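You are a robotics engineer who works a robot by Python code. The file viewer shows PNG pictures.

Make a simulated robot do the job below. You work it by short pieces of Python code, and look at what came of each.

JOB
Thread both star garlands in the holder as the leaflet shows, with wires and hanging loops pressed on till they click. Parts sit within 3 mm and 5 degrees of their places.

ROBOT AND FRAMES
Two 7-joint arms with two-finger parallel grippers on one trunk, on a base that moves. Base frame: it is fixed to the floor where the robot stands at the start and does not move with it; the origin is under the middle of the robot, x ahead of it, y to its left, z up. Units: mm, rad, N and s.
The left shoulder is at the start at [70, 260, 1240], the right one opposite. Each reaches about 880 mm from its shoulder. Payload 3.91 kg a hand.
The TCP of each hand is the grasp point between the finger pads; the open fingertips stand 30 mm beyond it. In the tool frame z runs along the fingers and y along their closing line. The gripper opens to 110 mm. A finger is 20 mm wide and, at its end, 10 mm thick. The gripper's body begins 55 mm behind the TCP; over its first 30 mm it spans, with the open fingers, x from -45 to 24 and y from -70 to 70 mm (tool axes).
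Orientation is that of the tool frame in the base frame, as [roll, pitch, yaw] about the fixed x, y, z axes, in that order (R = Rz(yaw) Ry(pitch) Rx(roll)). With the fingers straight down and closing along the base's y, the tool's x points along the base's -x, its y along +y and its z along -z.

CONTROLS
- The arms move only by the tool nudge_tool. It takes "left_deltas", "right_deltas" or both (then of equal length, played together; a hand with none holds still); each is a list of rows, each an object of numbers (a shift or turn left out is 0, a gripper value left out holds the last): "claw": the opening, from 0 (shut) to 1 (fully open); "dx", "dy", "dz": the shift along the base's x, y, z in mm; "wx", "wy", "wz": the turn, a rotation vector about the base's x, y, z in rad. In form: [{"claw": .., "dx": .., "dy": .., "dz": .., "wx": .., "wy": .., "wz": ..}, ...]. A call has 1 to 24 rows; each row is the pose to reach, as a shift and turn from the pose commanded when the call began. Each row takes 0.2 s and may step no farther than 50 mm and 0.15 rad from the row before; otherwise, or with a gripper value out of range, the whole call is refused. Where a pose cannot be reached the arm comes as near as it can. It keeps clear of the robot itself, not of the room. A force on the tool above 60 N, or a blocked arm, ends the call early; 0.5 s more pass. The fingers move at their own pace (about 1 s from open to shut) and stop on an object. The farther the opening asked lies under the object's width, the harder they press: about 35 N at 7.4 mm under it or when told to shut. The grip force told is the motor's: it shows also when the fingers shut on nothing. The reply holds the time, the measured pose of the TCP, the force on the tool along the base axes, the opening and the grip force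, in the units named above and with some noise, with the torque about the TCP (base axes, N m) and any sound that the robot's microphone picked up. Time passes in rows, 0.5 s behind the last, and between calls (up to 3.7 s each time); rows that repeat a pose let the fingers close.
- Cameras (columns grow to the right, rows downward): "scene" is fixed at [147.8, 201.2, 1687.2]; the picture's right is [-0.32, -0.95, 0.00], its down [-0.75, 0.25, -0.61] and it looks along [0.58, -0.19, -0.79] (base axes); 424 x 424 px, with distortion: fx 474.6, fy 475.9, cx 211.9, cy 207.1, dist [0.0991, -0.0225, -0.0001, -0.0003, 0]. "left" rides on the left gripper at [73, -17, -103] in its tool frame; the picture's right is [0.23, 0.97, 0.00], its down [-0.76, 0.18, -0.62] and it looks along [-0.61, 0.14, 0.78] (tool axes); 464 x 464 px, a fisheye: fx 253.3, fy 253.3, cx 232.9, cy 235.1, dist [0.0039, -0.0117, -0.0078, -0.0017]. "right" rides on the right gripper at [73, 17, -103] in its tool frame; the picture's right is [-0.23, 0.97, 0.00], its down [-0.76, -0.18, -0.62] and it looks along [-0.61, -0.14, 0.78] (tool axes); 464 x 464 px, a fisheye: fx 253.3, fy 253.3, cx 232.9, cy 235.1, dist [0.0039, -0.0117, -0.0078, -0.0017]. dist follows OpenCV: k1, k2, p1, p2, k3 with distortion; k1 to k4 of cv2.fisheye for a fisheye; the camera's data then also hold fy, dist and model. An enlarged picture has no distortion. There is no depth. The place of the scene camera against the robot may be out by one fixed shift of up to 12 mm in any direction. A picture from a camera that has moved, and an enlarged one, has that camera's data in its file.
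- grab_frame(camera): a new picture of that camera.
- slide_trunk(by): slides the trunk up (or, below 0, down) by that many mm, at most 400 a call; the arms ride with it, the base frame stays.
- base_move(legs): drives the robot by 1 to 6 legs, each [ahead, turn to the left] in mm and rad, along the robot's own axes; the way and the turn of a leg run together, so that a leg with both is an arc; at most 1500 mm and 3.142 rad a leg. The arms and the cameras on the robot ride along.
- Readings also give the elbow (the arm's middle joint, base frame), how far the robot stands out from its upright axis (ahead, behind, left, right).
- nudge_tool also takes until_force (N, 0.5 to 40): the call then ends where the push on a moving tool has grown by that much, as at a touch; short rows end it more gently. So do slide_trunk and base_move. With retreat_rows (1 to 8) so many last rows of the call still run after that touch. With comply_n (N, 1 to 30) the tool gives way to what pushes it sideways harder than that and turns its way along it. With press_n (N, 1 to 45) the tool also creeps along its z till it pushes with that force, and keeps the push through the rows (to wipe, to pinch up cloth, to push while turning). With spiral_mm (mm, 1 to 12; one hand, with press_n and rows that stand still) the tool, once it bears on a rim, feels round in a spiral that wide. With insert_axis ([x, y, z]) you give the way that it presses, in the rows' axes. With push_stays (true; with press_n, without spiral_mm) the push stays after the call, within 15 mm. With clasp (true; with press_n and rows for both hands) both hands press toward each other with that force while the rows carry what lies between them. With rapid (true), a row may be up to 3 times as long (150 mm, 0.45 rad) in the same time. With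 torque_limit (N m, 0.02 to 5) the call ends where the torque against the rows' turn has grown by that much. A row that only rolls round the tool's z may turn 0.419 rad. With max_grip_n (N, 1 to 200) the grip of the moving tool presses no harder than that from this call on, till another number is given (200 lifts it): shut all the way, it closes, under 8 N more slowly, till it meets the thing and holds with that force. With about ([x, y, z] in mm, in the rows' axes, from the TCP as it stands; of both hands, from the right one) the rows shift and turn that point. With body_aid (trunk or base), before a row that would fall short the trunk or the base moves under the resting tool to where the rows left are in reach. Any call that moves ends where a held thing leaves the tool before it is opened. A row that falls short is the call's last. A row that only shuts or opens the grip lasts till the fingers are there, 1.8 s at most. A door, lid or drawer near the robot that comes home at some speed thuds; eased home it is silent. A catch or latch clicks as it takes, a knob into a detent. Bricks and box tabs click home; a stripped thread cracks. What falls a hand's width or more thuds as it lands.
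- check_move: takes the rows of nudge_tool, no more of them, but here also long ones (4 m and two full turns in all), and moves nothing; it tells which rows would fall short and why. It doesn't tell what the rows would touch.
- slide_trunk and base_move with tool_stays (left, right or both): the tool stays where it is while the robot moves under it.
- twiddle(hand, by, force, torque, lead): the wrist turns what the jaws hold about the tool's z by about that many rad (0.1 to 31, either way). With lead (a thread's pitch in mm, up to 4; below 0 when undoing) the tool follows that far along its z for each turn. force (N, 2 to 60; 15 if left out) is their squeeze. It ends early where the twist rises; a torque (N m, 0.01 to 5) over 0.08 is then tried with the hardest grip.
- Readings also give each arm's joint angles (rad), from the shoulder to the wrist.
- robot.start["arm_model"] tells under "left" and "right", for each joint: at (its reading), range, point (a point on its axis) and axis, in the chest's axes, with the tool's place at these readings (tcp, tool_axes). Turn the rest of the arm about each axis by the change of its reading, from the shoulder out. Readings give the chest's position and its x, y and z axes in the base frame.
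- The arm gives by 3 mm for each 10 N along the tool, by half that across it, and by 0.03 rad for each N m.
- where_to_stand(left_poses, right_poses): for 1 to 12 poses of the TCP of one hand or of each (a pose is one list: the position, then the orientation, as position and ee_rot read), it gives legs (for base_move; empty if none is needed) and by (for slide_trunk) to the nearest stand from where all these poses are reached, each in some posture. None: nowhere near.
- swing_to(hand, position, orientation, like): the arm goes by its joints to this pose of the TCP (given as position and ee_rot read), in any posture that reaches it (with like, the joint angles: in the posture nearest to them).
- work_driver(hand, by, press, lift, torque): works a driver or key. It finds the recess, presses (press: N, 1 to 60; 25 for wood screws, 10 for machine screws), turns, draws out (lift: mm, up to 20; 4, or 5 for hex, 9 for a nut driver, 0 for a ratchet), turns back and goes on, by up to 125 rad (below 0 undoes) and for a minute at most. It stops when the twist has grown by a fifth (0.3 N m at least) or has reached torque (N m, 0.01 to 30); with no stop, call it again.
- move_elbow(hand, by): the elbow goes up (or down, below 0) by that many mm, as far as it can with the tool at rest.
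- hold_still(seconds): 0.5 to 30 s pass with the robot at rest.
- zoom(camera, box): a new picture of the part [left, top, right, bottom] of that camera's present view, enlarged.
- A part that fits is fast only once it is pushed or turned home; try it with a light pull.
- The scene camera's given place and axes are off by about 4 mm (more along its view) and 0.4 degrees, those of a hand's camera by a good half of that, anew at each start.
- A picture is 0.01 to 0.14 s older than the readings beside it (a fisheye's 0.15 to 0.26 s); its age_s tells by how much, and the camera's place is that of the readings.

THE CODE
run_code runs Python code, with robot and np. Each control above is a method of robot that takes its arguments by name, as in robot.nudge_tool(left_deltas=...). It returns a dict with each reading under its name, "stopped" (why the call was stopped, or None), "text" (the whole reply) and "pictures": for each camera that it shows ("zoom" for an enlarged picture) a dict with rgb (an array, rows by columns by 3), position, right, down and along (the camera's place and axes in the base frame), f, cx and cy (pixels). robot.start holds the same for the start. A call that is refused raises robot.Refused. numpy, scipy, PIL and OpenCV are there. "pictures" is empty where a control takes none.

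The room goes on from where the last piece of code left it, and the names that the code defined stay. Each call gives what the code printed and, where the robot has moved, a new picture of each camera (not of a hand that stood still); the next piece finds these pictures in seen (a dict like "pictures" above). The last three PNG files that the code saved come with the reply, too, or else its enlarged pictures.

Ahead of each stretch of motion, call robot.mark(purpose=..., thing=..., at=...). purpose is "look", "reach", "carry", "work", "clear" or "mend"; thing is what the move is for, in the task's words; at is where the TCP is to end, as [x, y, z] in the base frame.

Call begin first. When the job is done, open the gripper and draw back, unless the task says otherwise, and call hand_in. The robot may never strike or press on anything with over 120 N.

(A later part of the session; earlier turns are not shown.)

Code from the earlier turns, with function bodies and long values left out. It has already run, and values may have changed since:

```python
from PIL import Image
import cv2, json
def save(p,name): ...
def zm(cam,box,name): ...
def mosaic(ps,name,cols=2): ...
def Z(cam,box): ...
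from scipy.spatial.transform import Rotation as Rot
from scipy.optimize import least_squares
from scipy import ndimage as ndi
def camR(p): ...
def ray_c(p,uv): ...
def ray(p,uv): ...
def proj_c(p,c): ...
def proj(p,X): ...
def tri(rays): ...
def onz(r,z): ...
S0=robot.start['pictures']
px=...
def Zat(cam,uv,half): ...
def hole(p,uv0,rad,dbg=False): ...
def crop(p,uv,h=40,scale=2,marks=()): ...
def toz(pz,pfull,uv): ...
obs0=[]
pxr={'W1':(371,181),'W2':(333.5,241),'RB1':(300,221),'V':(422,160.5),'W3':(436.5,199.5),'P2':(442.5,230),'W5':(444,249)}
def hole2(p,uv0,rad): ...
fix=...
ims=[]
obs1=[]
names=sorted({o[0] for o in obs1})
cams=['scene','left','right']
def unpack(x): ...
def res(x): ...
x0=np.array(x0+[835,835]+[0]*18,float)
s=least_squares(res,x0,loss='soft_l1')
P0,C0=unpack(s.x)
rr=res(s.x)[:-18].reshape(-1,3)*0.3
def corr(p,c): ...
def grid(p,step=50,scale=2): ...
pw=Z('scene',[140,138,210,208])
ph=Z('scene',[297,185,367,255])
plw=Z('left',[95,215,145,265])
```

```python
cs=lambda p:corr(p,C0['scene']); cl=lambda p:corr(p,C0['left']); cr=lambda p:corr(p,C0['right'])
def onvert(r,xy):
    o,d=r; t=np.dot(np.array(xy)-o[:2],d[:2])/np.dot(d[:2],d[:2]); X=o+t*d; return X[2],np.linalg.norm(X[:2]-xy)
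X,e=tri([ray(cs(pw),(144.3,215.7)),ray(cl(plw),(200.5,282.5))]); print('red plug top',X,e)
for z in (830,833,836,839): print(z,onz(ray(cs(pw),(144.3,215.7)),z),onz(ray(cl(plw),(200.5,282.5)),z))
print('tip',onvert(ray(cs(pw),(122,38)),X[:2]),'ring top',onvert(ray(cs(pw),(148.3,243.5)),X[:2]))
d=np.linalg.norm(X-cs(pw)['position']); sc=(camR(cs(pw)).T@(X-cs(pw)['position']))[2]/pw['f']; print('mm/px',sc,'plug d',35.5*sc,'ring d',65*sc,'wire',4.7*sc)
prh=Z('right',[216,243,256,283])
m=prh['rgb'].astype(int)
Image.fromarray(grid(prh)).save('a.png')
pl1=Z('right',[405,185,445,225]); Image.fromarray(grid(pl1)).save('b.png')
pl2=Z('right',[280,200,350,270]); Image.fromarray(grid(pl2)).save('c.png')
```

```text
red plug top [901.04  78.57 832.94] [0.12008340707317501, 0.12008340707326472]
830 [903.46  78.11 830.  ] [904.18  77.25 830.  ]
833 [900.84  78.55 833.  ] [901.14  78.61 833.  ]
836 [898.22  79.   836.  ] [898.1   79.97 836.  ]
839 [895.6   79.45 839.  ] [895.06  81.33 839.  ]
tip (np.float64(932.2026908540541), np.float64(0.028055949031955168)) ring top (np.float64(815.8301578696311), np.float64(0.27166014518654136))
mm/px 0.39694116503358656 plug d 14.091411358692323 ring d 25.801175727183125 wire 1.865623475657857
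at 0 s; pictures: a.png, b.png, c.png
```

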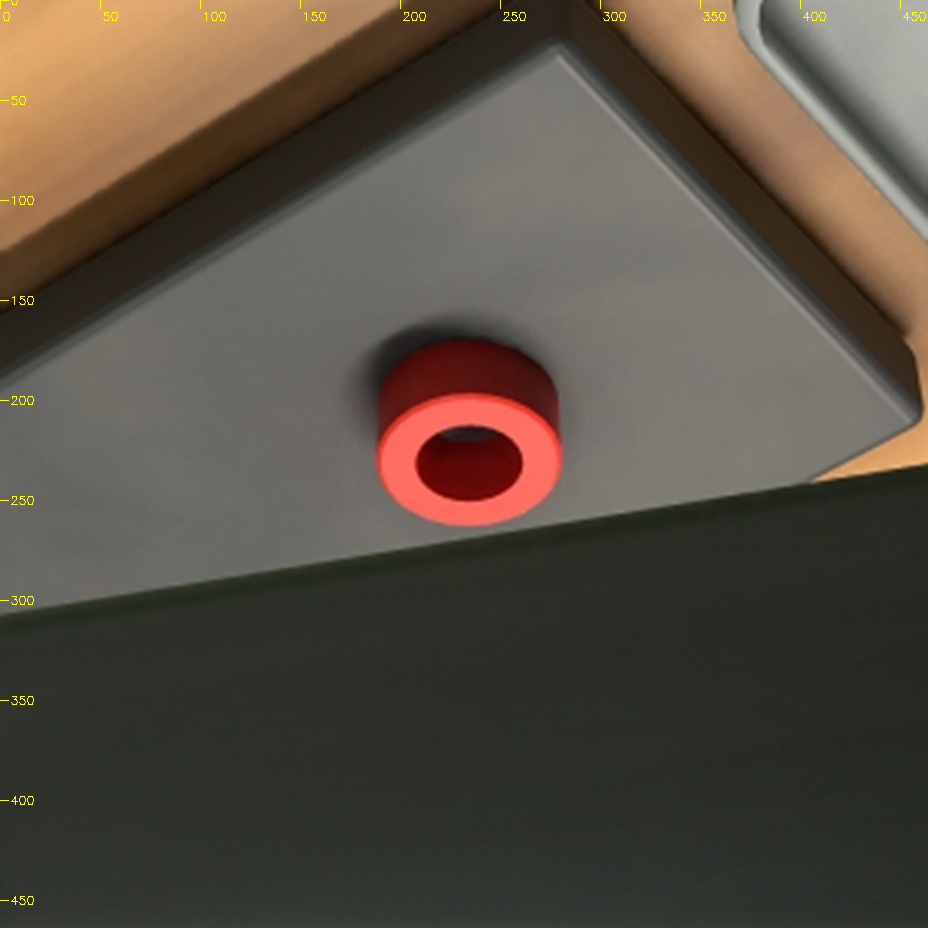

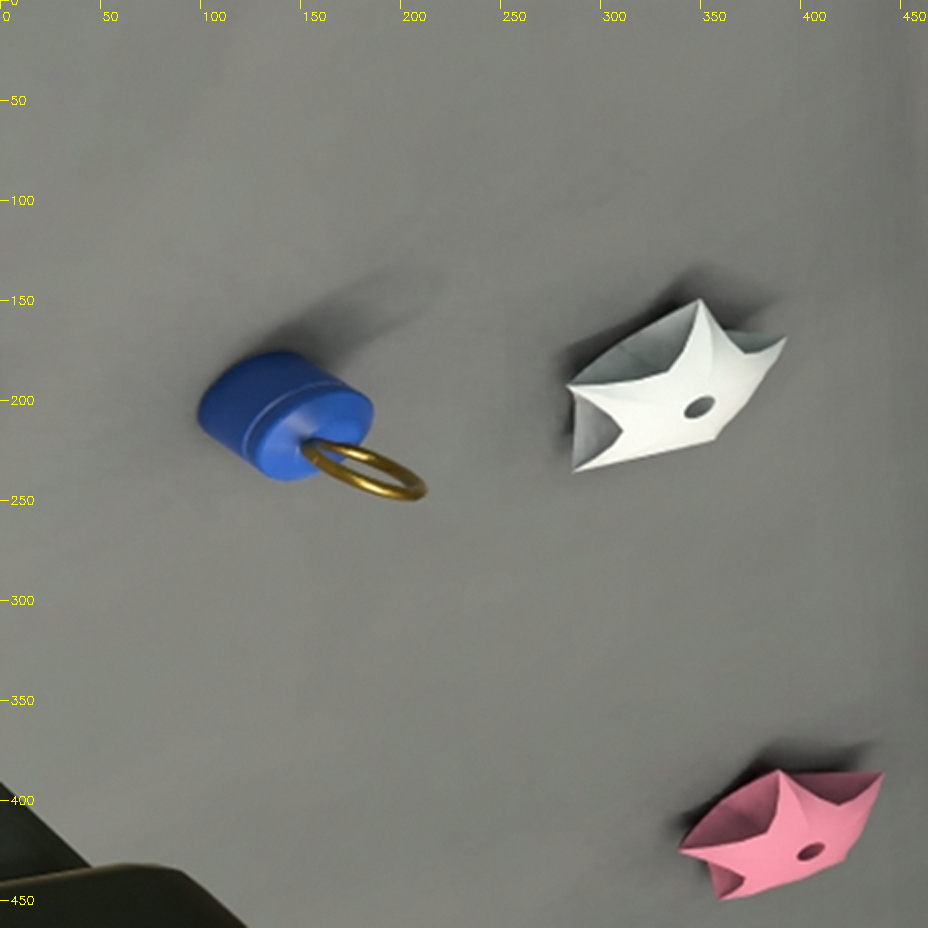

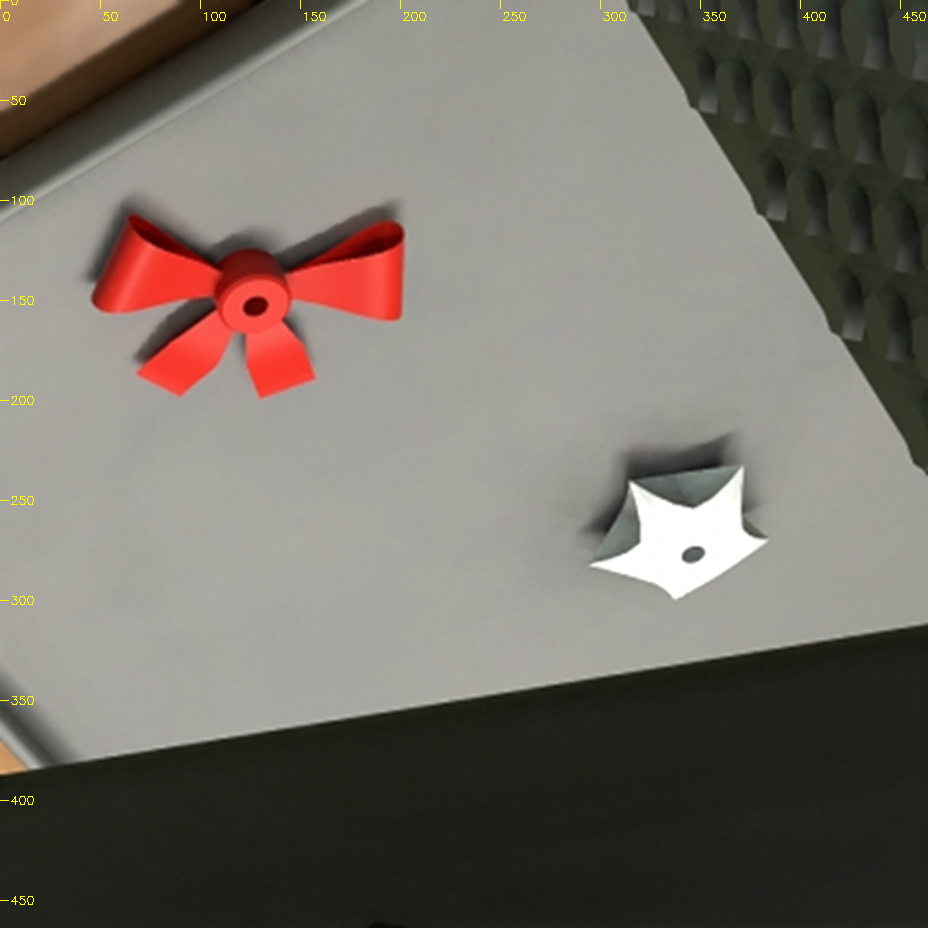

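```python
HR,e=tri([ray(cs(ph),(112.6,301.5)),ray(cr(prh),(234.6,231))]); print('red socket',HR,e)
HB=onz(ray(cs(ph),(315.5,118.7)),HR[2]); print('blue socket',HB)
sc=(camR(cr(prh)).T@(HR-cr(prh)['position']))[2]/prh['f']; print('socket id',53.5*sc,'od',93*sc)
# socket depth: near outer edge bottom vs top in right picture
a=onz(ray(cr(prh),(234,197)),HR[2]); print('socket base',onvert(ray(cr(prh),(234,168.5)),a[:2]))
a=onz(ray(cr(prh),(278,21)),HR[2]-10); print('holder corner',a,onvert(ray(cr(prh),(278,0)),a[:2]))
RW=X.copy(); BW=onz(ray(cs(pw),(278.3,329)),RW[2]); print('blue plug',BW,onvert(ray(cs(pw),(265.6,153.5)),BW[:2]))
a=onz(ray(cs(pw),(283,382)),815.8); print('tray floor',onvert(ray(cs(pw),(284,398.5)),a[:2]))
def ortho(p,c,half=30,res=4):
    """top view at height c[2]: up = +x, left = +y"""
    n=int(2*half*res); g=(np.arange(n)-(n-1)/2)/res
    Xs=np.stack([c[0]-g[:,None]+0*g[None,:],c[1]-g[None,:]+0*g[:,None],np.full((n,n),c[2])],-1)
    cc=(Xs-p['position'])@camR(p)
    u=p['cx']+p['f']*cc[...,0]/cc[...,2]; v=p['cy']+p['f']*cc[...,1]/cc[...,2]
    return cv2.remap(p['rgb'],u.astype(np.float32),v.astype(np.float32),cv2.INTER_CUBIC)
ims=[]; ORT={}
for k in names:
    cam='left' if k in('W6','RB3') else 'scene'; cf=cs if cam=='scene' else cl
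    uv=proj(cf(S0[cam]),P0[k]); p=cf(Zat(cam,uv,30))
    c=P0[k].copy(); c[2]=811.8 if 'B' not in k[1:] else 810
    im=ortho(p,c,30,3.5); ORT[k]=(p,c); cv2.drawMarker(im,(105,105),(0,255,255),cv2.MARKER_CROSS,7,1); cv2.circle(im,(105,105),int(14*3.5),(0,255,255),1)
    cv2.putText(im,k,(2,12),0,0.45,(255,255,255),1); ims.append(im)
mosaic(ims,'a.png',5)
pa=Z('scene',[175,255,205,285]); pb=Z('scene',[133,300,163,330]); pc=Z('left',[106,117,136,147]); pd=Z('left',[171,84,201,114])
mosaic([grid(q,50,1) for q in (pa,pb,pc,pd)],'b.png')
```

```text
red socket [ 627.   -189.03  830.8 ] [0.09584120888547143, 0.0958412088854928]
blue socket [ 677.86 -297.88  830.8 ]
socket id 14.985023703742167 od 26.04873279342096
socket base (np.float64(819.3035740709895), np.float64(0.15462411465646514))
holder corner [ 564.25 -163.35  820.8 ] (np.float64(811.8022811025976), np.float64(0.29993019847411884))
blue plug [828.56  44.59 832.94] (np.float64(932.5813493186064), np.float64(0.05394884444462313))
tray floor (np.float64(805.3420976098095), np.float64(0.0671659248429585))
at 0 s; pictures: a.png, b.png
```

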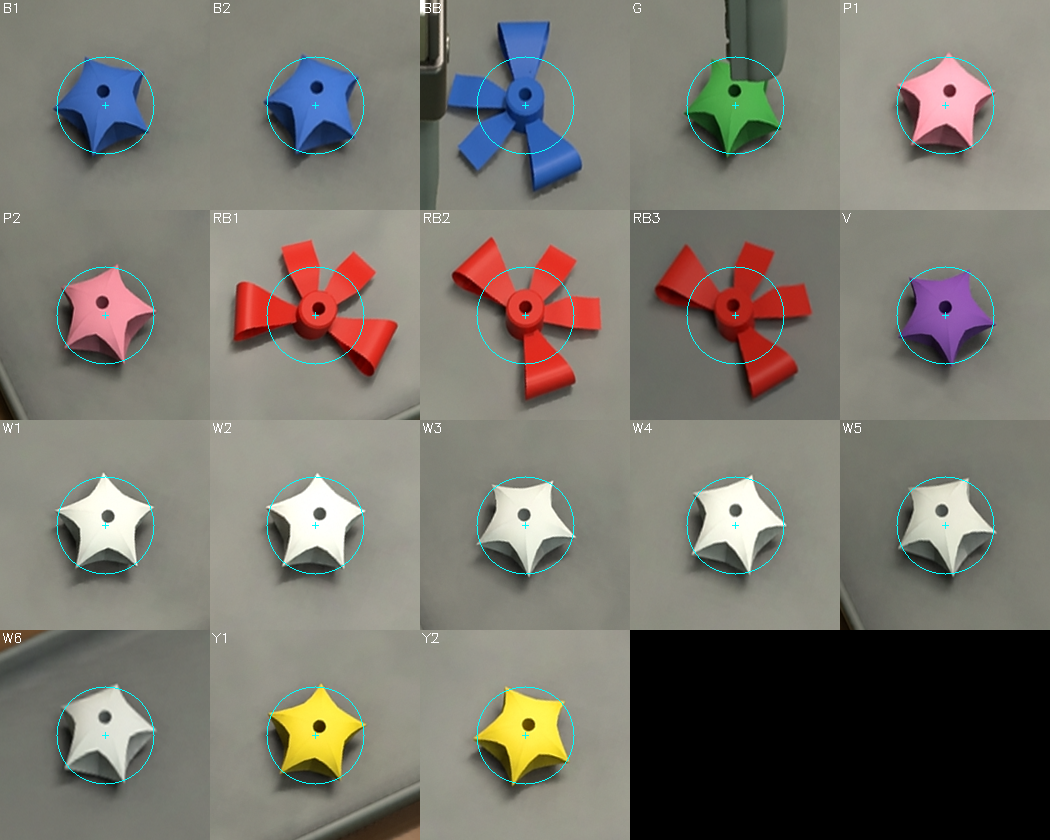

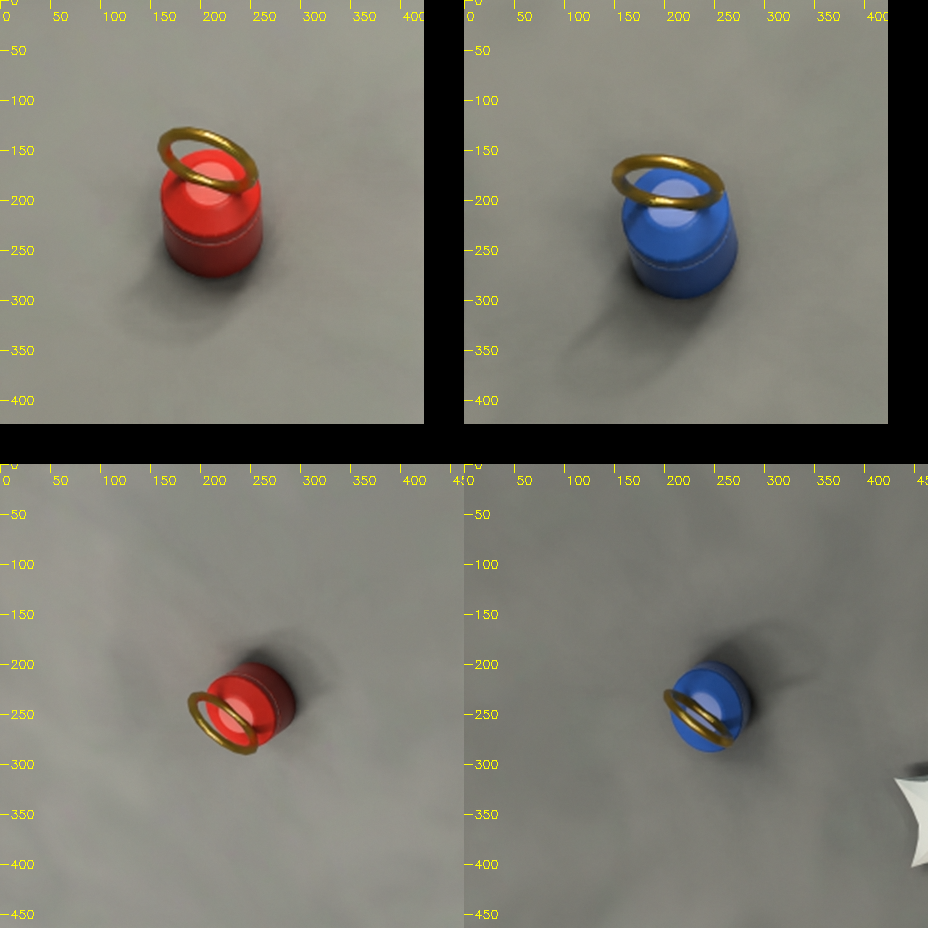

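```python
RL,e=tri([ray(cs(pa),(210,183)),ray(cl(pc),(233,251))]); print('red loop top',RL,e)
BL,e=tri([ray(cs(pb),(210,202)),ray(cl(pd),(238,247))]); print('blue loop top',BL,e)
print('blue loop 3cam',tri([ray(cs(pb),(210,202)),ray(cl(pd),(238,247)),ray(cr(pl1),(155,224))]))
BL=tri([ray(cs(pb),(210,202)),ray(cl(pd),(238,247)),ray(cr(pl1),(155,224))])[0]
print('ring top',onvert(ray(cr(pl1),(213,247)),BL[:2]))
print('red',onz(ray(cs(pa),(210,183)),BL[2]),onz(ray(cl(pc),(233,251)),BL[2]))
# top view of the whole table
def ortho_full(p,c,half,res):
    n=int(2*half*res); g=(np.arange(n)-(n-1)/2)/res
    Xs=np.stack([c[0]-g[:,None]+0*g[None,:],c[1]-g[None,:]+0*g[:,None],np.full((n,n),c[2])],-1)
    cc=(Xs-p['position'])@camR(p); k=p['dist']
    if p['model']=='radial':
        x=cc[...,0]/cc[...,2];y=cc[...,1]/cc[...,2];r2=x*x+y*y;s=1+k[0]*r2+k[1]*r2*r2; u=p['cx']+p['f']*x*s; v=p['cy']+p['fy']*y*s
    else:
        r=np.hypot(cc[...,0],cc[...,1]);t=np.arctan2(r,cc[...,2]);td=t*(1+k[0]*t**2+k[1]*t**4+k[2]*t**6+k[3]*t**8)
        u=p['cx']+p['f']*cc[...,0]/r*td; v=p['cy']+p['f']*cc[...,1]/r*td; u[t>1.25]=-5
    im=cv2.remap(p['rgb'],u.astype(np.float32),v.astype(np.float32),cv2.INTER_CUBIC)
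    for t in range(-1500,1500,100):
        r_=int((c[0]-t)*res+n/2); q=int((c[1]-t)*res+n/2)
        cv2.line(im,(0,r_),(n,r_),(255,255,255) if t%500==0 else (120,120,160),1); cv2.putText(im,str(t),(2,r_-2),0,0.4,(255,255,0),1)
        cv2.line(im,(q,0),(q,n),(255,255,255) if t%500==0 else (120,120,160),1); cv2.putText(im,str(t),(q+2,12),0,0.4,(255,255,0),1)
    return im
Image.fromarray(ortho_full(cs(S0['scene']),[700,-100,803],700,0.65)).save('a.png')
Image.fromarray(ortho_full(cr(S0['right']),[300,-100,0],900,0.5)).save('b.png')
Image.fromarray(ortho_full(cl(S0['left']),[400,100,803],700,0.65)).save('c.png')
```

```text
red loop top [639.77  92.68 821.85] [0.1897530583326838, 0.1897530583327361]
blue loop top [566.68 200.58 822.31] [0.013115742348000127, 0.013115742347878215]
blue loop 3cam (array([567.71, 200.2 , 819.92]), [0.36305867933993907, 0.613650883341735, 0.6234458088043893])
ring top (np.float64(838.1911714576512), np.float64(2.6145372207991))
red [640.67  92.54 819.92] [640.61  91.75 819.92]
at 0 s; pictures: a.png, b.png, c.png
```

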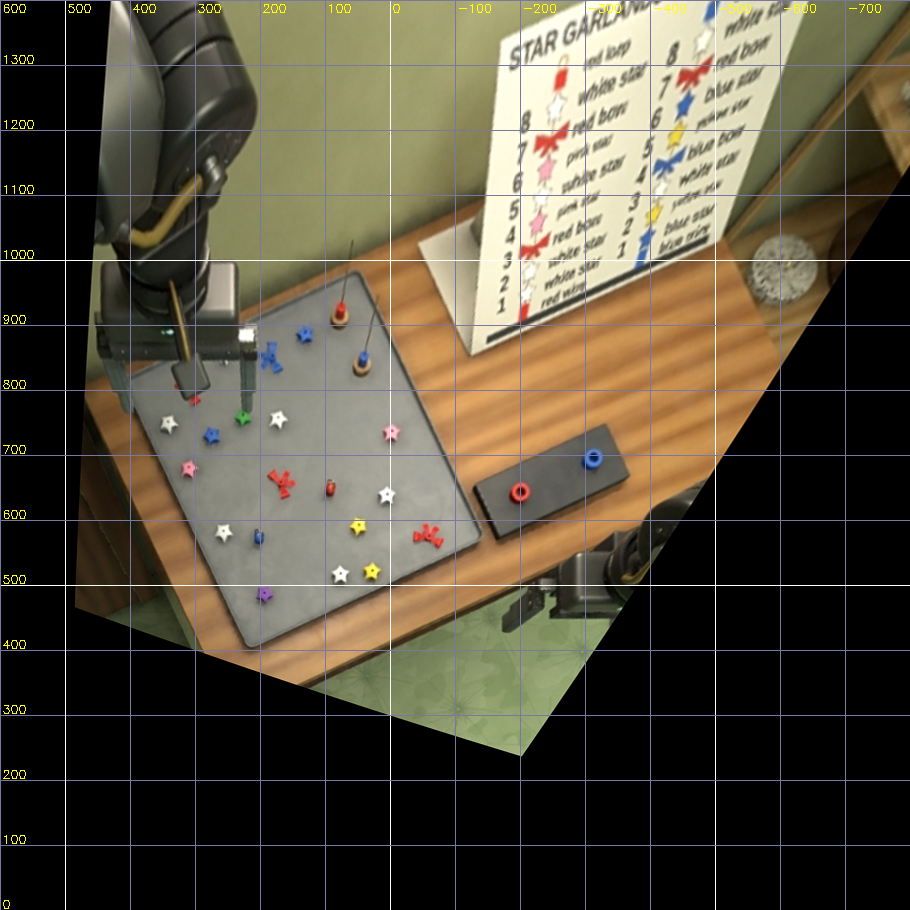

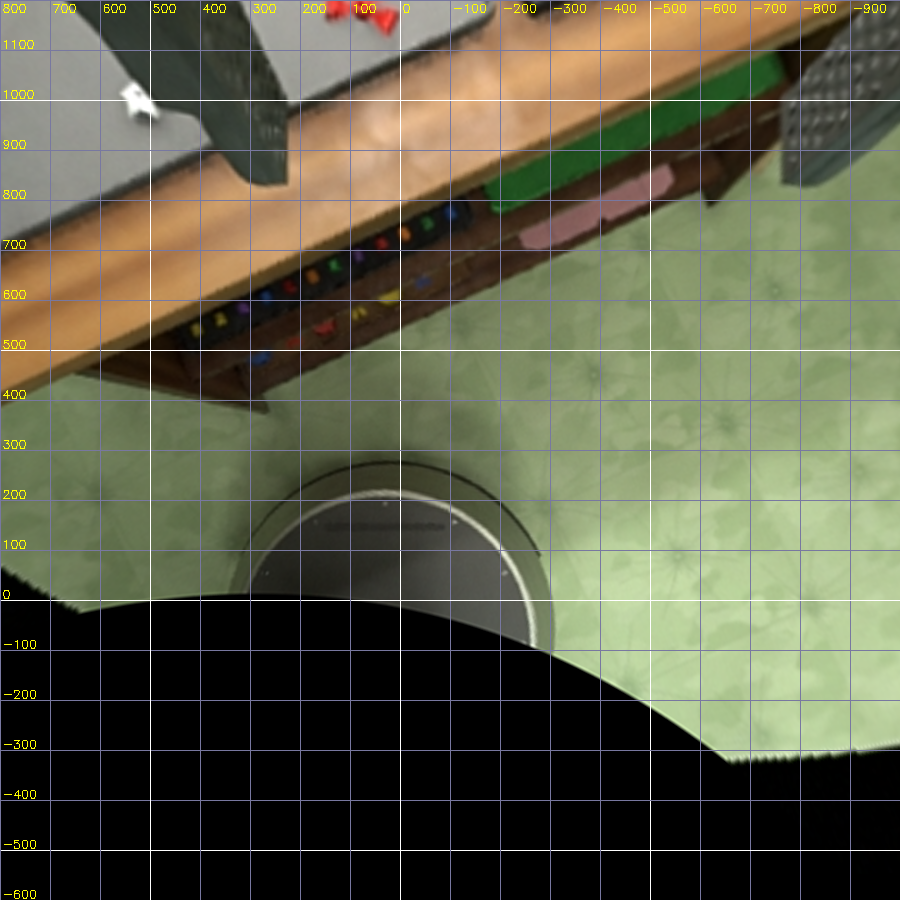

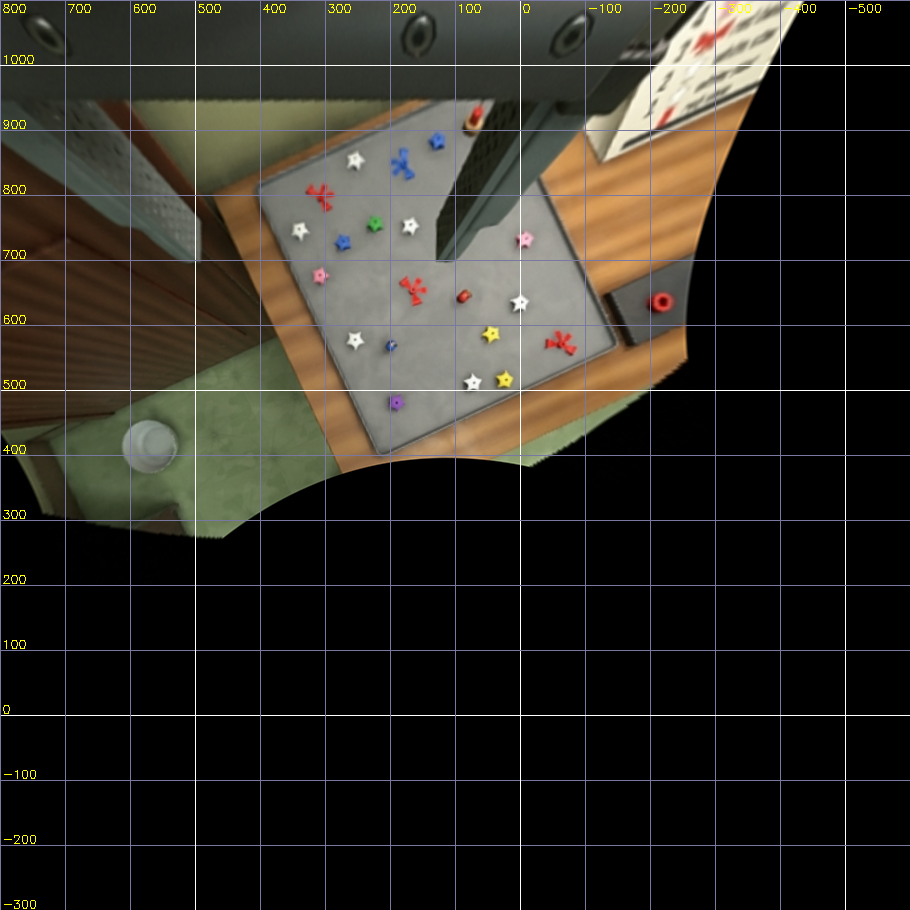

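```python
Image.fromarray(ortho_full(cl(S0['left']),[500,500,0],900,0.5)).save('a.png')
pk=Z('scene',[0,90,240,330]); Image.fromarray(grid(pk)).save('b.png')
AM=robot.start['arm_model']
def fk(side,q,full=False):
    m=AM[side]; R=np.eye(3); t=np.zeros(3); pts=[]; axs=[]
    for i in range(7):
        a=np.array(m['axis'][i]); a=a/np.linalg.norm(a); p=np.array(m['point'][i])
        pts.append(R@p+t); axs.append(R@a)
        Ri=Rot.from_rotvec(a*(q[i]-m['at'][i])).as_matrix()
        t=R@(p-Ri@p)+t; R=R@Ri
    P=R@np.array(m['tcp'])+t; Rt=R@np.array(m['tool_axes']).T
    return (P,Rt,np.array(pts),np.array(axs)) if full else (P,Rt)
for side in ('left','right'):
    P,Rt,pts,axs=fk(side,np.zeros(7),True); print(side,P,'\n',Rt,'\n',pts,'\n',axs)
def Rz(a): return Rot.from_rotvec([0,0,a]).as_matrix()
def Rtool(psi,tilt=0):
    # tilt>0: the wrist leans away from the camera's side
    return Rz(np.radians(psi))@Rot.from_rotvec([0,np.radians(tilt),0]).as_matrix()@np.diag([-1.,1,-1])
print(Rtool(0,30)@np.array([73,17,-125]))
def pose6(P,R): return [float(v) for v in list(P)+list(Rot.from_matrix(R).as_euler('xyz'))]
L=[pose6([P0[k][0],P0[k][1],837],Rtool(25)) for k in ('W6','B2','RB3','W5','W1','W3')]+[pose6([HR[0],HR[1],990],Rtool(25)),pose6([HB[0],HB[1],990],Rtool(25))]
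print(robot.where_to_stand(right_poses=L)['text']); print(robot.where_to_stand(left_poses=L)['text'])
```

```text
left [  70.15  259.99 -877.95] 
 [[-1. -0.  0.]
 [-0.  1.  0.]
 [-0.  0. -1.]] 
 [[  69.8   187.7     0.1 ]
 [  69.79  260.1     0.11]
 [  69.86  260.08 -113.36]
 [ 100.91  260.05 -378.29]
 [  69.99  260.05 -610.43]
 [  70.01  259.98 -687.95]
 [  70.03  259.97 -742.95]] 
 [[ 0. -1. -0.]
 [ 1.  0.  0.]
 [-0. -0.  1.]
 [ 0. -1. -0.]
 [ 1.  0.  0.]
 [ 0. -1. -0.]
 [-0. -0.  1.]]
right [  69.96 -260.08 -877.86] 
 [[-1. -0.  0.]
 [-0.  1.  0.]
 [-0.  0. -1.]] 
 [[  69.8  -187.9     0.1 ]
 [  69.81 -260.2     0.09]
 [  69.78 -260.2  -113.33]
 [ 100.85 -260.23 -378.3 ]
 [  69.86 -260.18 -610.36]
 [  69.93 -260.15 -687.86]
 [  69.95 -260.12 -742.86]] 
 [[ 0. -1. -0.]
 [-1. -0. -0.]
 [ 0.  0. -1.]
 [ 0. -1. -0.]
 [-1. -0. -0.]
 [ 0. -1. -0.]
 [ 0.  0. -1.]]
[ -0.72  17.   144.75]
legs: [[150.0, 0.0], [0.0, 1.571]]
by: 100.0
legs: [[0.0, -0.321], [237.2, 0.0], [0.0, -0.202]]
by: 100.0
at 0 s; pictures: scene, a.png, b.png
```

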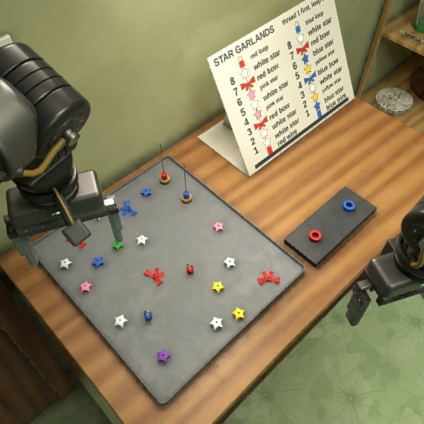

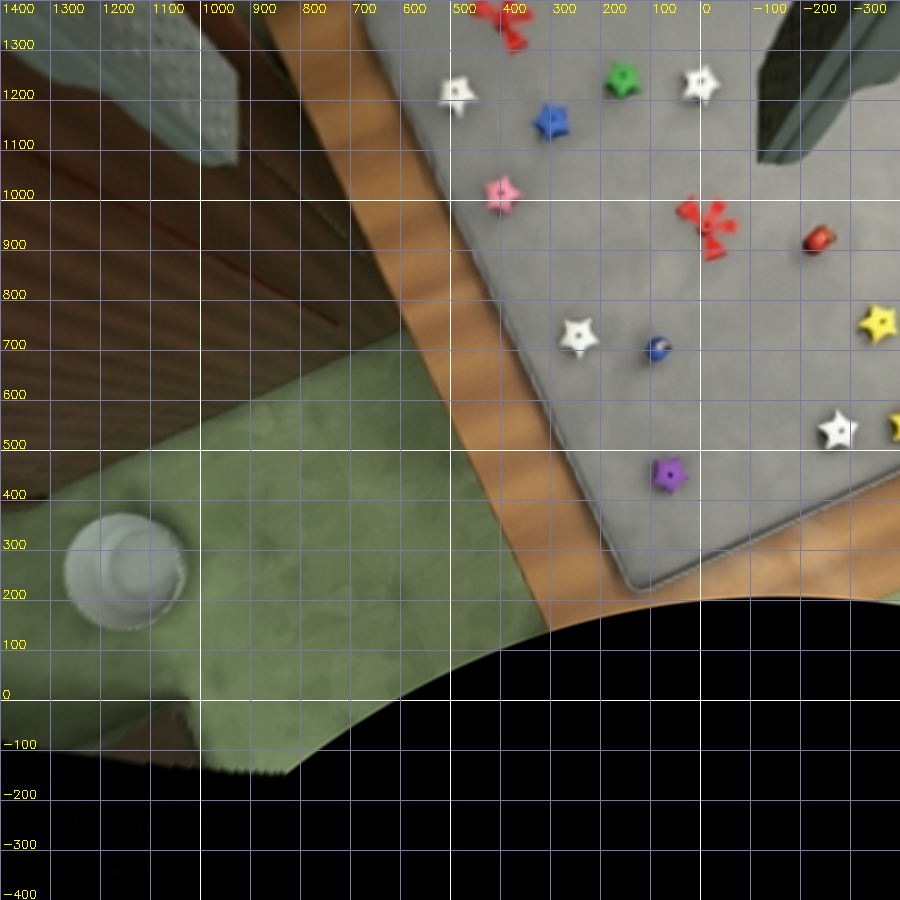

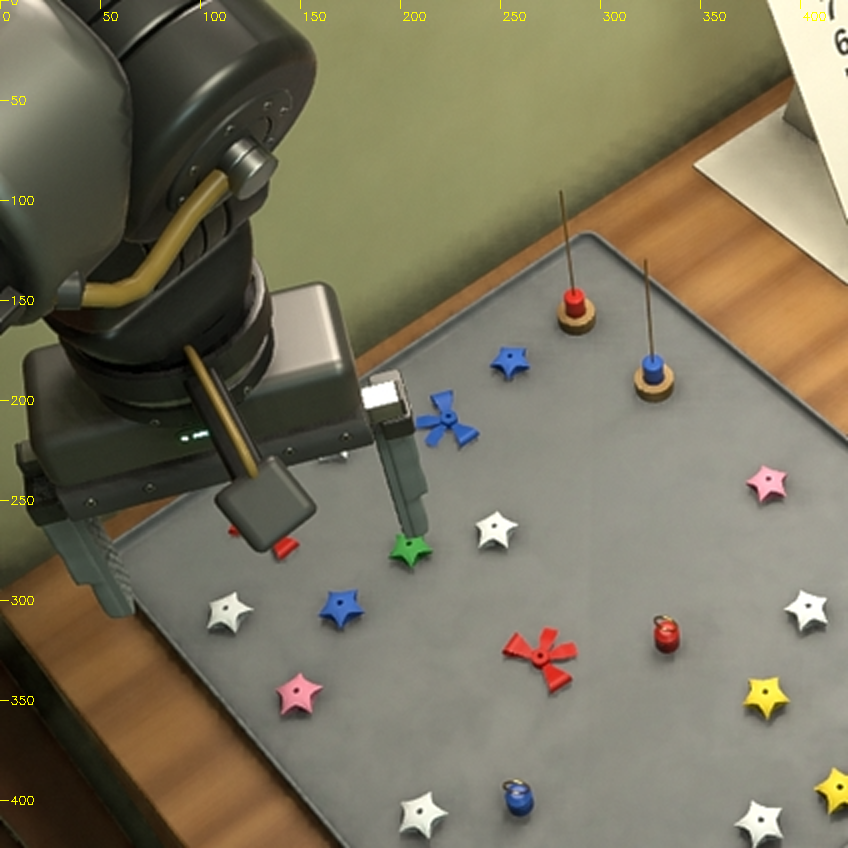

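```python
nU=np.array([np.cos(np.radians(25.05)),np.sin(np.radians(25.05))]); nV=np.array([-nU[1],nU[0]])
def uv(p): return np.array([np.dot(p[:2],nU),np.dot(p[:2],nV)])
def xy(u,v): return u*nU+v*nV
for q in ((185,181),(300,105),(395,42),(5,291)): print('back edge',uv(onz(ray(cs(pk),q),803)))
for k in names: print(k,uv(P0[k]))
print('wires',uv(RW),uv(BW),'sockets',uv(HR),uv(HB),'loops',uv(RL),uv(BL))
def rx(a):
    c,s=np.cos(a),np.sin(a); o=np.ones_like(a); z=0*a; return np.stack([o,z,z,z,c,-s,z,s,c],-1).reshape(a.shape+(3,3))
def ry(a):
    c,s=np.cos(a),np.sin(a); o=np.ones_like(a); z=0*a; return np.stack([c,z,s,z,o,z,-s,z,c],-1).reshape(a.shape+(3,3))
def rz(a):
    c,s=np.cos(a),np.sin(a); o=np.ones_like(a); z=0*a; return np.stack([c,-s,z,s,c,z,z,z,o],-1).reshape(a.shape+(3,3))
rng=np.random.default_rng(0); lim=np.array(AM['right']['range']); cell=25
MAP=np.full((64,64,48),-1.0,np.float32)
import time; t0=time.time()
for it in range(12):
    n=600000; q=rng.uniform(lim[:4,0],lim[:4,1],(n,4)).astype(np.float32)
    R3=ry(-q[:,0])@rx(-q[:,1])@rz(-q[:,2]); E=R3@np.array([31,0,-378.4],np.float32)
    R4=R3@ry(-q[:,3]); W=E+R4@np.array([-31,0,-232.1],np.float32)
    d=-R4[:,2,:]   # world down in link 4
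    # tool dir = rx(-q5) ry(-q6) (0,0,-1) = (s6, -c6 s5, -c6 c5)
    for br in (0,1):
        q6=np.arcsin(np.clip(d[:,0],-1,1)); 
        if br: q6=np.sign(q6)*np.pi-q6
        sg=np.sign(np.cos(q6)); q5=np.arctan2(-d[:,1]*sg,-d[:,2]*sg)
        T=W+np.einsum('nij,nj->ni',R4,np.stack([0*q5,-np.sin(q5),-np.cos(q5)],-1))*77.5+np.array([0,0,-190])
        qq=np.column_stack([q,q5,q6]); mg=np.minimum(qq-lim[:6,0],lim[:6,1]-qq); mg[:,3]=np.minimum(mg[:,3],q[:,3]-0.45); mg[:,1]=np.minimum(mg[:,1],q[:,1]+0.15); mg=mg.min(1)
        ok=(mg>0)&(E[:,2]>T[:,2]+170)&(np.abs(q6)<1.3)
        I=np.floor((T[ok]+[800,800,900])/cell).astype(int); good=((I>=0)&(I<MAP.shape)).all(1)
        np.maximum.at(MAP,tuple(I[good].T),mg[ok][good])
print(time.time()-t0)
def marg(side,P,b):
    x,y,h,zc=b; Rr=Rz(h); l=Rr.T@(np.array(P)-[x,y,zc]); 
    if side=='left': l[1]=-l[1]
    l=l-[70,-260,0]; I=np.floor((l+[800,800,900])/cell).astype(int)
    return MAP[tuple(I)] if ((I>=0)&(I<MAP.shape)).all() else -1
need=[[P0[k][0],P0[k][1],837] for k in ('W6','B2','RB3','W5','W1','W3','RB1','BB')]+[[HR[0],HR[1],z] for z in (900,1000)]+[[HB[0],HB[1],z] for z in (900,1000)]
for side in ('right','left'):
    out=[]
    for u0 in (90,125):
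      for v0 in range(-600,150,50):
        for h in range(-60,100,10):
          for zc in (1100,1170,1240,1310,1380):
            b=(*xy(u0,v0),np.radians(h),zc); out.append((min(marg(side,P,b) for P in need),u0,v0,h,zc))
    out.sort(reverse=True); print(side,[(round(float(o[0]),2),)+o[1:] for o in out[:25]])
    print('  near',[(round(float(o[0]),2),)+o[1:] for o in out if abs(o[2])<=150 and -20<=o[3]<=65][:12])
```

```text
back edge [ 920.14 -186.53]
back edge [ 921.  -392.1]
back edge [ 922.16 -586.98]
back edge [930.6  77.1]
B1 [769.64 -58.62]
B2 [ 848.85 -252.28]
BB [ 839.7  -193.08]
G [ 775.05 -113.93]
P1 [ 657.66 -307.9 ]
P2 [738.46  -5.86]
RB1 [ 491.3  -293.08]
RB2 [ 660.9  -123.93]
RB3 [848.46 -56.91]
V [517.64 -29.14]
W1 [ 495.74 -145.94]
W2 [ 574.56 -260.84]
W3 [629.02 -12.66]
W4 [ 749.15 -160.15]
W5 [813.77  -6.73]
W6 [ 873.7  -126.63]
Y1 [ 479.44 -191.32]
Y2 [ 550.62 -202.33]
wires [ 849.56 -310.33] [ 769.5  -310.43] sockets [ 487.99 -436.72] [ 487.97 -556.88] loops [ 618.83 -186.92] [599.08 -59.  ]
8.781742811203003
right [(0.44, 125, 100, 70, 1380), (0.41, 125, 50, 60, 1380), (0.4, 90, 50, 80, 1380), (0.4, 125, 0, 70, 1380), (0.4, 90, 0, 90, 1380), (0.4, 125, 50, 70, 1380), (0.39, 90, -50, 80, 1380), (0.39, 125, 100, 80, 1380), (0.39, 90, 0, 80, 1380), (0.39, 125, 50, 80, 1380), (0.39, 90, 0, 70, 1380), (0.38, 90, 50, 70, 1380), (0.37, 125, 0, 80, 1380), (0.37, 90, -50, 90, 1380), (0.37, 125, 100, 60, 1380), (0.37, 90, -100, 90, 1380), (0.36, 125, 0, 60, 1380), (0.35, 125, 0, 90, 1380), (0.34, 125, -50, 90, 1380), (0.34, 125, -50, 80, 1380), (0.32, 125, -100, 90, 1380), (0.32, 90, 100, 80, 1380), (0.29, 90, 50, 60, 1310), (0.28, 90, 100, 70, 1380), (0.28, 125, 50, 90, 1380)]
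  near [(0.41, 125, 50, 60, 1380), (0.37, 125, 100, 60, 1380), (0.36, 125, 0, 60, 1380), (0.29, 90, 50, 60, 1310), (0.26, 90, 0, 60, 1310), (0.26, 125, 100, 50, 1310), (0.25, 90, 100, 60, 1310), (0.23, 125, 50, 50, 1310), (0.22, 125, -50, 60, 1380), (0.22, 125, 100, 60, 1310), (0.2, 90, 0, 50, 1240), (0.2, 125, 0, 60, 1310)]
left [(0.42, 90, 0, -60, 1380), (0.4, 90, -150, -40, 1380), (0.4, 90, -50, -60, 1380), (0.39, 90, -100, -40, 1380), (0.38, 90, -50, -50, 1380), (0.37, 125, -50, -50, 1380), (0.37, 125, 0, -60, 1380), (0.36, 125, 50, -60, 1380), (0.36, 125, -50, -60, 1380), (0.35, 90, -200, -40, 1380), (0.35, 125, -150, -40, 1380), (0.35, 90, 0, -50, 1380), (0.35, 90, -100, -50, 1380), (0.34, 90, -300, -20, 1380), (0.34, 125, -100, -40, 1380), (0.34, 125, -100, -50, 1380), (0.34, 90, -200, -30, 1380), (0.33, 90, -250, -30, 1380), (0.33, 90, -150, -50, 1380), (0.33, 90, -100, -60, 1380), (0.32, 125, -150, -50, 1380), (0.31, 125, -200, -30, 1380), (0.31, 125, -100, -60, 1380), (0.31, 125, -250, -30, 1380), (0.29, 125, 0, -50, 1380)]
  near [(0.08, 90, -150, -20, 1240), (0.05, 90, -150, -20, 1310), (0.03, 125, -150, -20, 1310), (0.01, 125, -150, -20, 1240), (0.01, 90, -150, -20, 1380), (-1.0, 125, 100, 60, 1380), (-1.0, 125, 100, 60, 1310), (-1.0, 125, 100, 60, 1240), (-1.0, 125, 100, 60, 1170), (-1.0, 125, 100, 60, 1100), (-1.0, 125, 100, 50, 1380), (-1.0, 125, 100, 50, 1310)]
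at 0 s; pictures: none, as the robot has not moved
```

```python
for i in range(3):
    r=robot.grab_frame(camera='left'); p=r['pictures']['left']; print(list(r.keys()),p['position'],p['along'],p['age_s'])
print(r['text'])
# headings of the star tips (deg, base frame) and of the bows
YAW={}
ims=[]
for k in names:
    p,c=ORT[k]; im=ortho(p,c,30,6).astype(float); n=im.shape[0]
    bg=np.median(im[[0,-1]].reshape(-1,3),axis=0)
    if k[0]=='W': m=im.min(2)>bg.max()+25
    else:
        m=(im.max(2)-im.min(2))>35
    l,_=ndi.label(m); m=ndi.binary_fill_holes(l==np.bincount(l[n//2-30:n//2+30,n//2-30:n//2+30][m[n//2-30:n//2+30,n//2-30:n//2+30]]).argmax())
    yy,xx=np.nonzero(m); X_=-(yy-(n-1)/2)/6; Y_=-(xx-(n-1)/2)/6; rr=np.hypot(X_,Y_); an=np.arctan2(Y_,X_)
    if 'B' in k[1:]:
        w=rr>22.8; a=np.degrees(np.angle(np.exp(2j*an[w]).mean()))/2
        print(k,round(a,1),rr.max())
    else:
        w=rr>13.3; a=np.degrees(np.angle(np.exp(5j*an[w]).mean()))/5; print(k,round(a,1),round(rr.max(),1))
    YAW[k]=a
ims=[]
for k,cam in (('RB1','scene'),('RB2','left'),('RB3','left'),('BB','scene'),('W3','left'),('RB2','scene')):
    cf=cs if cam=='scene' else cl
    p=cf(Zat(cam,proj(cf(S0[cam]),P0[k]),18)); c=P0[k].copy(); c[2]=809.8 if k[0]!='W' else 811.8
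    im=ortho(p,c,30,6); a=np.radians(YAW[k]); d=np.array([-np.sin(a),-np.cos(a)])*170
    cv2.line(im,tuple((180-d).astype(int)),tuple((180+d).astype(int)),(0,255,255),1)
    for r_ in (10,15,20,25): cv2.circle(im,(180,180),r_*6,(255,255,0),1)
    ims.append(im)
mosaic(ims,'a.png',3)
```

```text
['stopped', 'text', 'taken', 'pictures'] [ 496.7  260.  1234.3] [ 0.61  0.14 -0.78] 0.207
['stopped', 'text', 'taken', 'pictures'] [ 496.7  260.  1234.3] [ 0.61  0.14 -0.78] 0.207
['stopped', 'text', 'taken', 'pictures'] [ 496.7  260.  1234.3] [ 0.61  0.14 -0.78] 0.207
taken
B1 22.7 14.8
B2 15.3 14.8
BB 9.9 24.719818859458588
G 27.0 14.8
P1 -4.0 15.0
P2 -14.0 14.8
RB1 78.6 24.41680887330602
RB2 30.1 24.512185178441808
RB3 42.6 24.722066166798346
V -28.4 14.5
W1 2.0 14.8
W2 -2.4 14.8
W3 -31.9 14.9
W4 -19.2 14.9
W5 -26.3 14.8
W6 -13.3 14.8
Y1 -6.4 15.1
Y2 22.5 15.0
at 0 s; pictures: a.png
```

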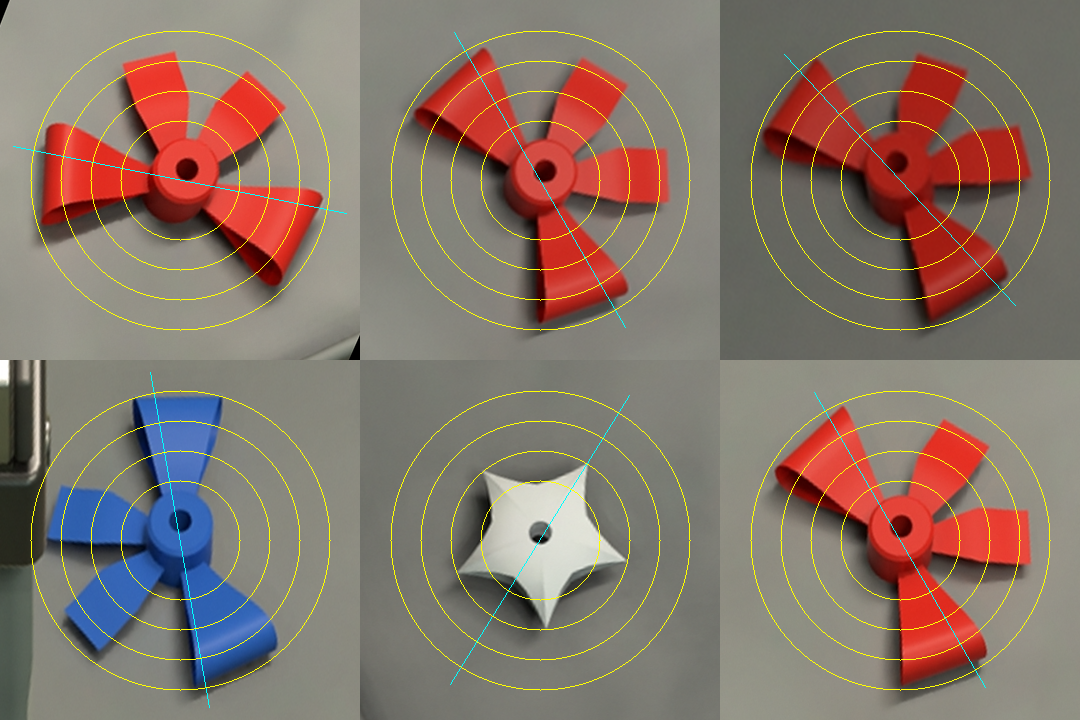

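```python
limL=np.array(AM['left']['range']); qL0=np.array(robot.start['left_joint angles'])
def ik(P,R,b,q0,side='left',w=1.0,qref=None):
    x,y,h,zc=b; Rr=Rz(h); Pl=Rr.T@(np.array(P)-[x,y,zc]); Rl=Rr.T@R
    mid=limL.mean(1); hw=(limL[:,1]-limL[:,0])/2
    def f(q):
        p,r=fk(side,q); return np.r_[(p-Pl)/1.0,Rot.from_matrix(r@Rl.T).as_rotvec()*300,w*((q-mid)/hw)**4]
    s=least_squares(f,np.clip(q0,limL[:,0]+1e-3,limL[:,1]-1e-3),bounds=(limL[:,0],limL[:,1]),max_nfev=60)
    p,r,pts,_=fk(side,s.x,True)
    return s.x,float(np.linalg.norm(f(s.x)[:6])),float(np.minimum(s.x-limL[:,0],limL[:,1]-s.x).min()),Rr@pts[3]+[x,y,zc]
def arc(a,th): return a*np.sin(th)/th,a*(1-np.cos(th))/th
def tcp_for(G,R,zg): return np.array(G)-R@np.array([0,0,zg])
for a,th,zc in ((165,-0.7,1380),(165,-0.8,1380),(165,-0.75,1340)):
    b=(*arc(a,th),th,zc); print('stand',b,uv(np.array(b[:2])))
    q=qL0.copy()
    for nm,G,psi,tilt in (('BW',[*BW[:2],826],-130,30),('BW',[*BW[:2],826],-170,30),('RW',[*RW[:2],826],-150,30),('HB',[*HB[:2],840],-170,30),('HR',[*HR[:2],840],-170,30),('HB',[*HB[:2],840],-200,30),('HBv',[*HB[:2],960],-70,0),('HRv',[*HR[:2],880],-70,0),('HRv',[*HR[:2],990],-70,0),('B2',[*P0['B2'][:2],815],0,0),('W6',[*P0['W6'][:2],815],20,-10),('W5',[*P0['W5'][:2],815],0,0),('W1',[*P0['W1'][:2],815],-40,0),('W1up',[*P0['W1'][:2],950],-40,0),('W3',[*P0['W3'][:2],815],-20,0)):
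        R=Rtool(psi,tilt); q,e,m,el=ik(tcp_for(G,R,22),R,b,q); print('  ',nm,psi,tilt,q,round(e,1),round(m,2),el.round())
# gripper body size from the scene picture (left hand)
T=np.array(robot.start['left_position'])
for nm,q,x in (('body top right corner',(165,141),45),('body top left',(13,175),45),('front right low',(186,222),-24),('camera near corner',(131,275),None)):
    o,d=ray(cs(pk),q)
    if x is not None: t=(T[0]+x-o[0])/d[0]; print(nm,o+t*d-T)
    else: print(nm,onz((o,d),T[2]+112)-T, onz(ray(cs(pk),(158,253)),T[2]+112)-T, onz(ray(cs(pk),(108,250)),T[2]+112)-T)
```

```text
stand (np.float64(151.85131199174145), np.float64(-55.43005585437057), -0.7, 1380) [ 114.1  -114.51]
   BW -130 30 [ 1.12  0.74 -1.93  1.32 -1.18 -0.59  0.71] 0.0 0.28 [ 725.  107. 1239.]
   BW -170 30 [ 0.66  1.02 -1.35  1.61 -0.72 -0.93 -0.47] 0.0 0.75 [ 680.  241. 1209.]
   RW -150 30 [ 0.66  0.92 -1.1   1.24 -0.91 -0.87 -0.36] 0.0 0.56 [ 682.  210. 1190.]
   HB -170 30 [ 1.1   0.04 -1.81  1.06 -1.33 -0.77  0.43] 0.0 0.13 [ 620. -129. 1203.]
   HR -170 30 [ 1.28  0.04 -2.33  1.63 -1.3  -0.63  1.1 ] 0.0 0.17 [ 642. -136. 1250.]
   HB -200 30 [ 1.14  0.23 -1.92  1.4  -1.01 -0.86 -0.1 ] 0.0 0.46 [ 668.  -73. 1215.]
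   HBv -70 0 [ 1.52  0.26 -2.    1.4  -1.13  0.02  2.2 ] 0.0 0.34 [ 703.  -87. 1348.]
   HRv -70 0 [ 1.29  0.48 -1.94  1.72 -1.11 -0.32  2.27] 0.0 0.36 [ 723.   -3. 1274.]
   HRv -70 0 [ 1.61  0.48 -2.05  1.97 -1.13 -0.14  2.5 ] 0.0 0.33 [ 737.  -10. 1381.]
   B2 0 0 [ 0.82  1.01 -1.34  0.93 -1.01 -0.06  2.13] 0.0 0.46 [ 700.  220. 1230.]
   W6 20 -10 [ 0.14  1.21 -0.66  1.23 -0.85 -0.3   2.34] 0.0 0.62 [ 631.  335. 1233.]
   W5 0 0 [-0.24  1.41 -0.73  1.39 -0.59  0.    2.13] 0.0 0.87 [ 614.  380. 1298.]
   W1 -40 0 [ 0.36  1.04 -1.39  2.16 -0.95 -0.93  2.31] 0.0 0.35 [ 636.  285. 1180.]
   W1up -40 0 [ 1.45  0.92 -2.57  2.51 -0.77 -0.84  2.82] 23.3 0.0 [ 742.  167. 1324.]
   W3 -20 0 [ 0.07  1.46 -1.42  1.97 -0.25 -0.5   2.02] 0.0 0.55 [ 620.  377. 1308.]
stand (np.float64(147.95469374802656), np.float64(-62.55424119714714), -0.8, 1380) [ 107.55 -119.32]
   BW -130 30 [ 1.05  0.9  -1.87  1.41 -1.16 -0.63  0.72] 0.0 0.31 [ 735.  105. 1243.]
   BW -170 30 [ 0.72  1.15 -1.56  1.66 -0.6  -0.88 -0.36] 0.0 0.85 [ 706.  215. 1243.]
   RW -150 30 [ 0.62  1.07 -1.21  1.32 -0.86 -0.78 -0.22] 0.0 0.61 [ 702.  197. 1218.]
   HB -170 30 [ 1.21  0.13 -2.06  1.25 -1.29 -0.61  0.69] 0.0 0.18 [ 642. -167. 1233.]
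   HR -170 30 [ 1.28  0.14 -2.38  1.73 -1.3  -0.66  1.23] 0.0 0.16 [ 653. -165. 1251.]
   HB -200 30 [ 1.12  0.37 -1.9   1.52 -1.04 -0.91 -0.02] 0.0 0.42 [ 687.  -86. 1214.]
   HBv -70 0 [ 1.52  0.43 -1.99  1.55 -1.13 -0.04  2.27] 0.0 0.34 [ 726.  -92. 1350.]
   HRv -70 0 [ 1.26  0.63 -1.92  1.83 -1.11 -0.37  2.3 ] 0.0 0.36 [ 739.  -10. 1272.]
   HRv -70 0 [ 1.61  0.64 -2.06  2.08 -1.14 -0.19  2.54] 0.0 0.32 [ 753.  -19. 1378.]
   B2 0 0 [ 0.65  1.14 -1.23  1.01 -0.95 -0.02  2.16] 0.0 0.52 [ 705.  214. 1241.]
   W6 20 -10 [-0.18  1.29 -0.52  1.25 -0.71 -0.19  2.41] 0.0 0.59 [ 645.  315. 1259.]
   W5 0 0 [-0.21  1.5  -1.11  1.38 -0.25  0.11  2.31] 0.0 0.69 [ 654.  329. 1324.]
   W1 -40 0 [-0.01  1.13 -1.08  2.18 -0.8  -0.94  2.14] 0.0 0.33 [ 629.  289. 1193.]
   W1up -40 0 [ 1.37  1.18 -2.57  2.51 -0.64 -0.89  2.57] 28.1 0.0 [ 735.  198. 1322.]
   W3 -20 0 [-0.19  1.49 -1.36  1.94 -0.02 -0.45  2.01] 0.0 0.57 [ 648.  333. 1319.]
stand (np.float64(149.9605272051335), np.float64(-59.0284488477594), -0.75, 1340) [ 110.86 -116.97]
   BW -130 30 [ 1.25  0.84 -2.05  1.5  -1.22 -0.55  0.84] 0.0 0.25 [ 744.  105. 1240.]
   BW -170 30 [ 0.9   1.14 -1.63  1.75 -0.81 -0.89 -0.23] 0.0 0.66 [ 710.  227. 1222.]
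   RW -150 30 [ 0.89  1.07 -1.47  1.41 -0.99 -0.75 -0.05] 0.0 0.47 [ 715.  202. 1211.]
   HB -170 30 [ 1.36  0.03 -2.21  1.34 -1.27 -0.46  0.8 ] 0.0 0.2 [ 638. -175. 1242.]
   HR -170 30 [ 1.4   0.05 -2.41  1.82 -1.3  -0.56  1.29] 0.0 0.15 [ 648. -169. 1254.]
   HB -200 30 [ 1.23  0.3  -1.94  1.57 -1.16 -0.84  0.12] 0.0 0.31 [ 688.  -91. 1208.]
   HBv -70 0 [ 1.62  0.36 -2.03  1.55 -1.13  0.06  2.3 ] 0.0 0.33 [ 717.  -87. 1346.]
   HRv -70 0 [ 1.4   0.56 -1.99  1.88 -1.12 -0.29  2.39] 0.0 0.34 [ 739.  -11. 1272.]
   HRv -70 0 [ 1.73  0.56 -2.07  2.1  -1.14 -0.09  2.58] 0.0 0.32 [ 744.  -12. 1378.]
   B2 0 0 [ 0.84  1.17 -1.38  1.13 -1.02 -0.04  2.24] 0.0 0.45 [ 707.  236. 1227.]
   W6 20 -10 [-0.06  1.36 -0.58  1.37 -0.81 -0.23  2.48] 0.0 0.52 [ 644.  338. 1245.]
   W5 0 0 [ 0.03  1.59 -1.25  1.51 -0.36  0.07  2.3 ] 0.0 0.7 [ 644.  354. 1319.]
   W1 -40 0 [ 0.54  1.13 -1.62  2.31 -0.95 -0.94  2.49] 0.0 0.2 [ 673.  259. 1177.]
   W1up -40 0 [ 1.55  1.13 -2.57  2.51 -0.79 -0.69  2.68] 57.3 0.0 [ 735.  210. 1311.]
   W3 -20 0 [-0.12  1.58 -1.33  2.07 -0.13 -0.49  2.04] 0.0 0.44 [ 639.  358. 1313.]
body top right corner [ 45.   -55.01  72.46]
body top left [45.   58.9  74.94]
front right low [-24.   -55.18  55.27]
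camera near corner [-98.44 -15.86 112.  ] [-87.11 -34.97 112.  ] [-74.5   -4.66 112.  ]
at 0 s; pictures: none, as the robot has not moved
```

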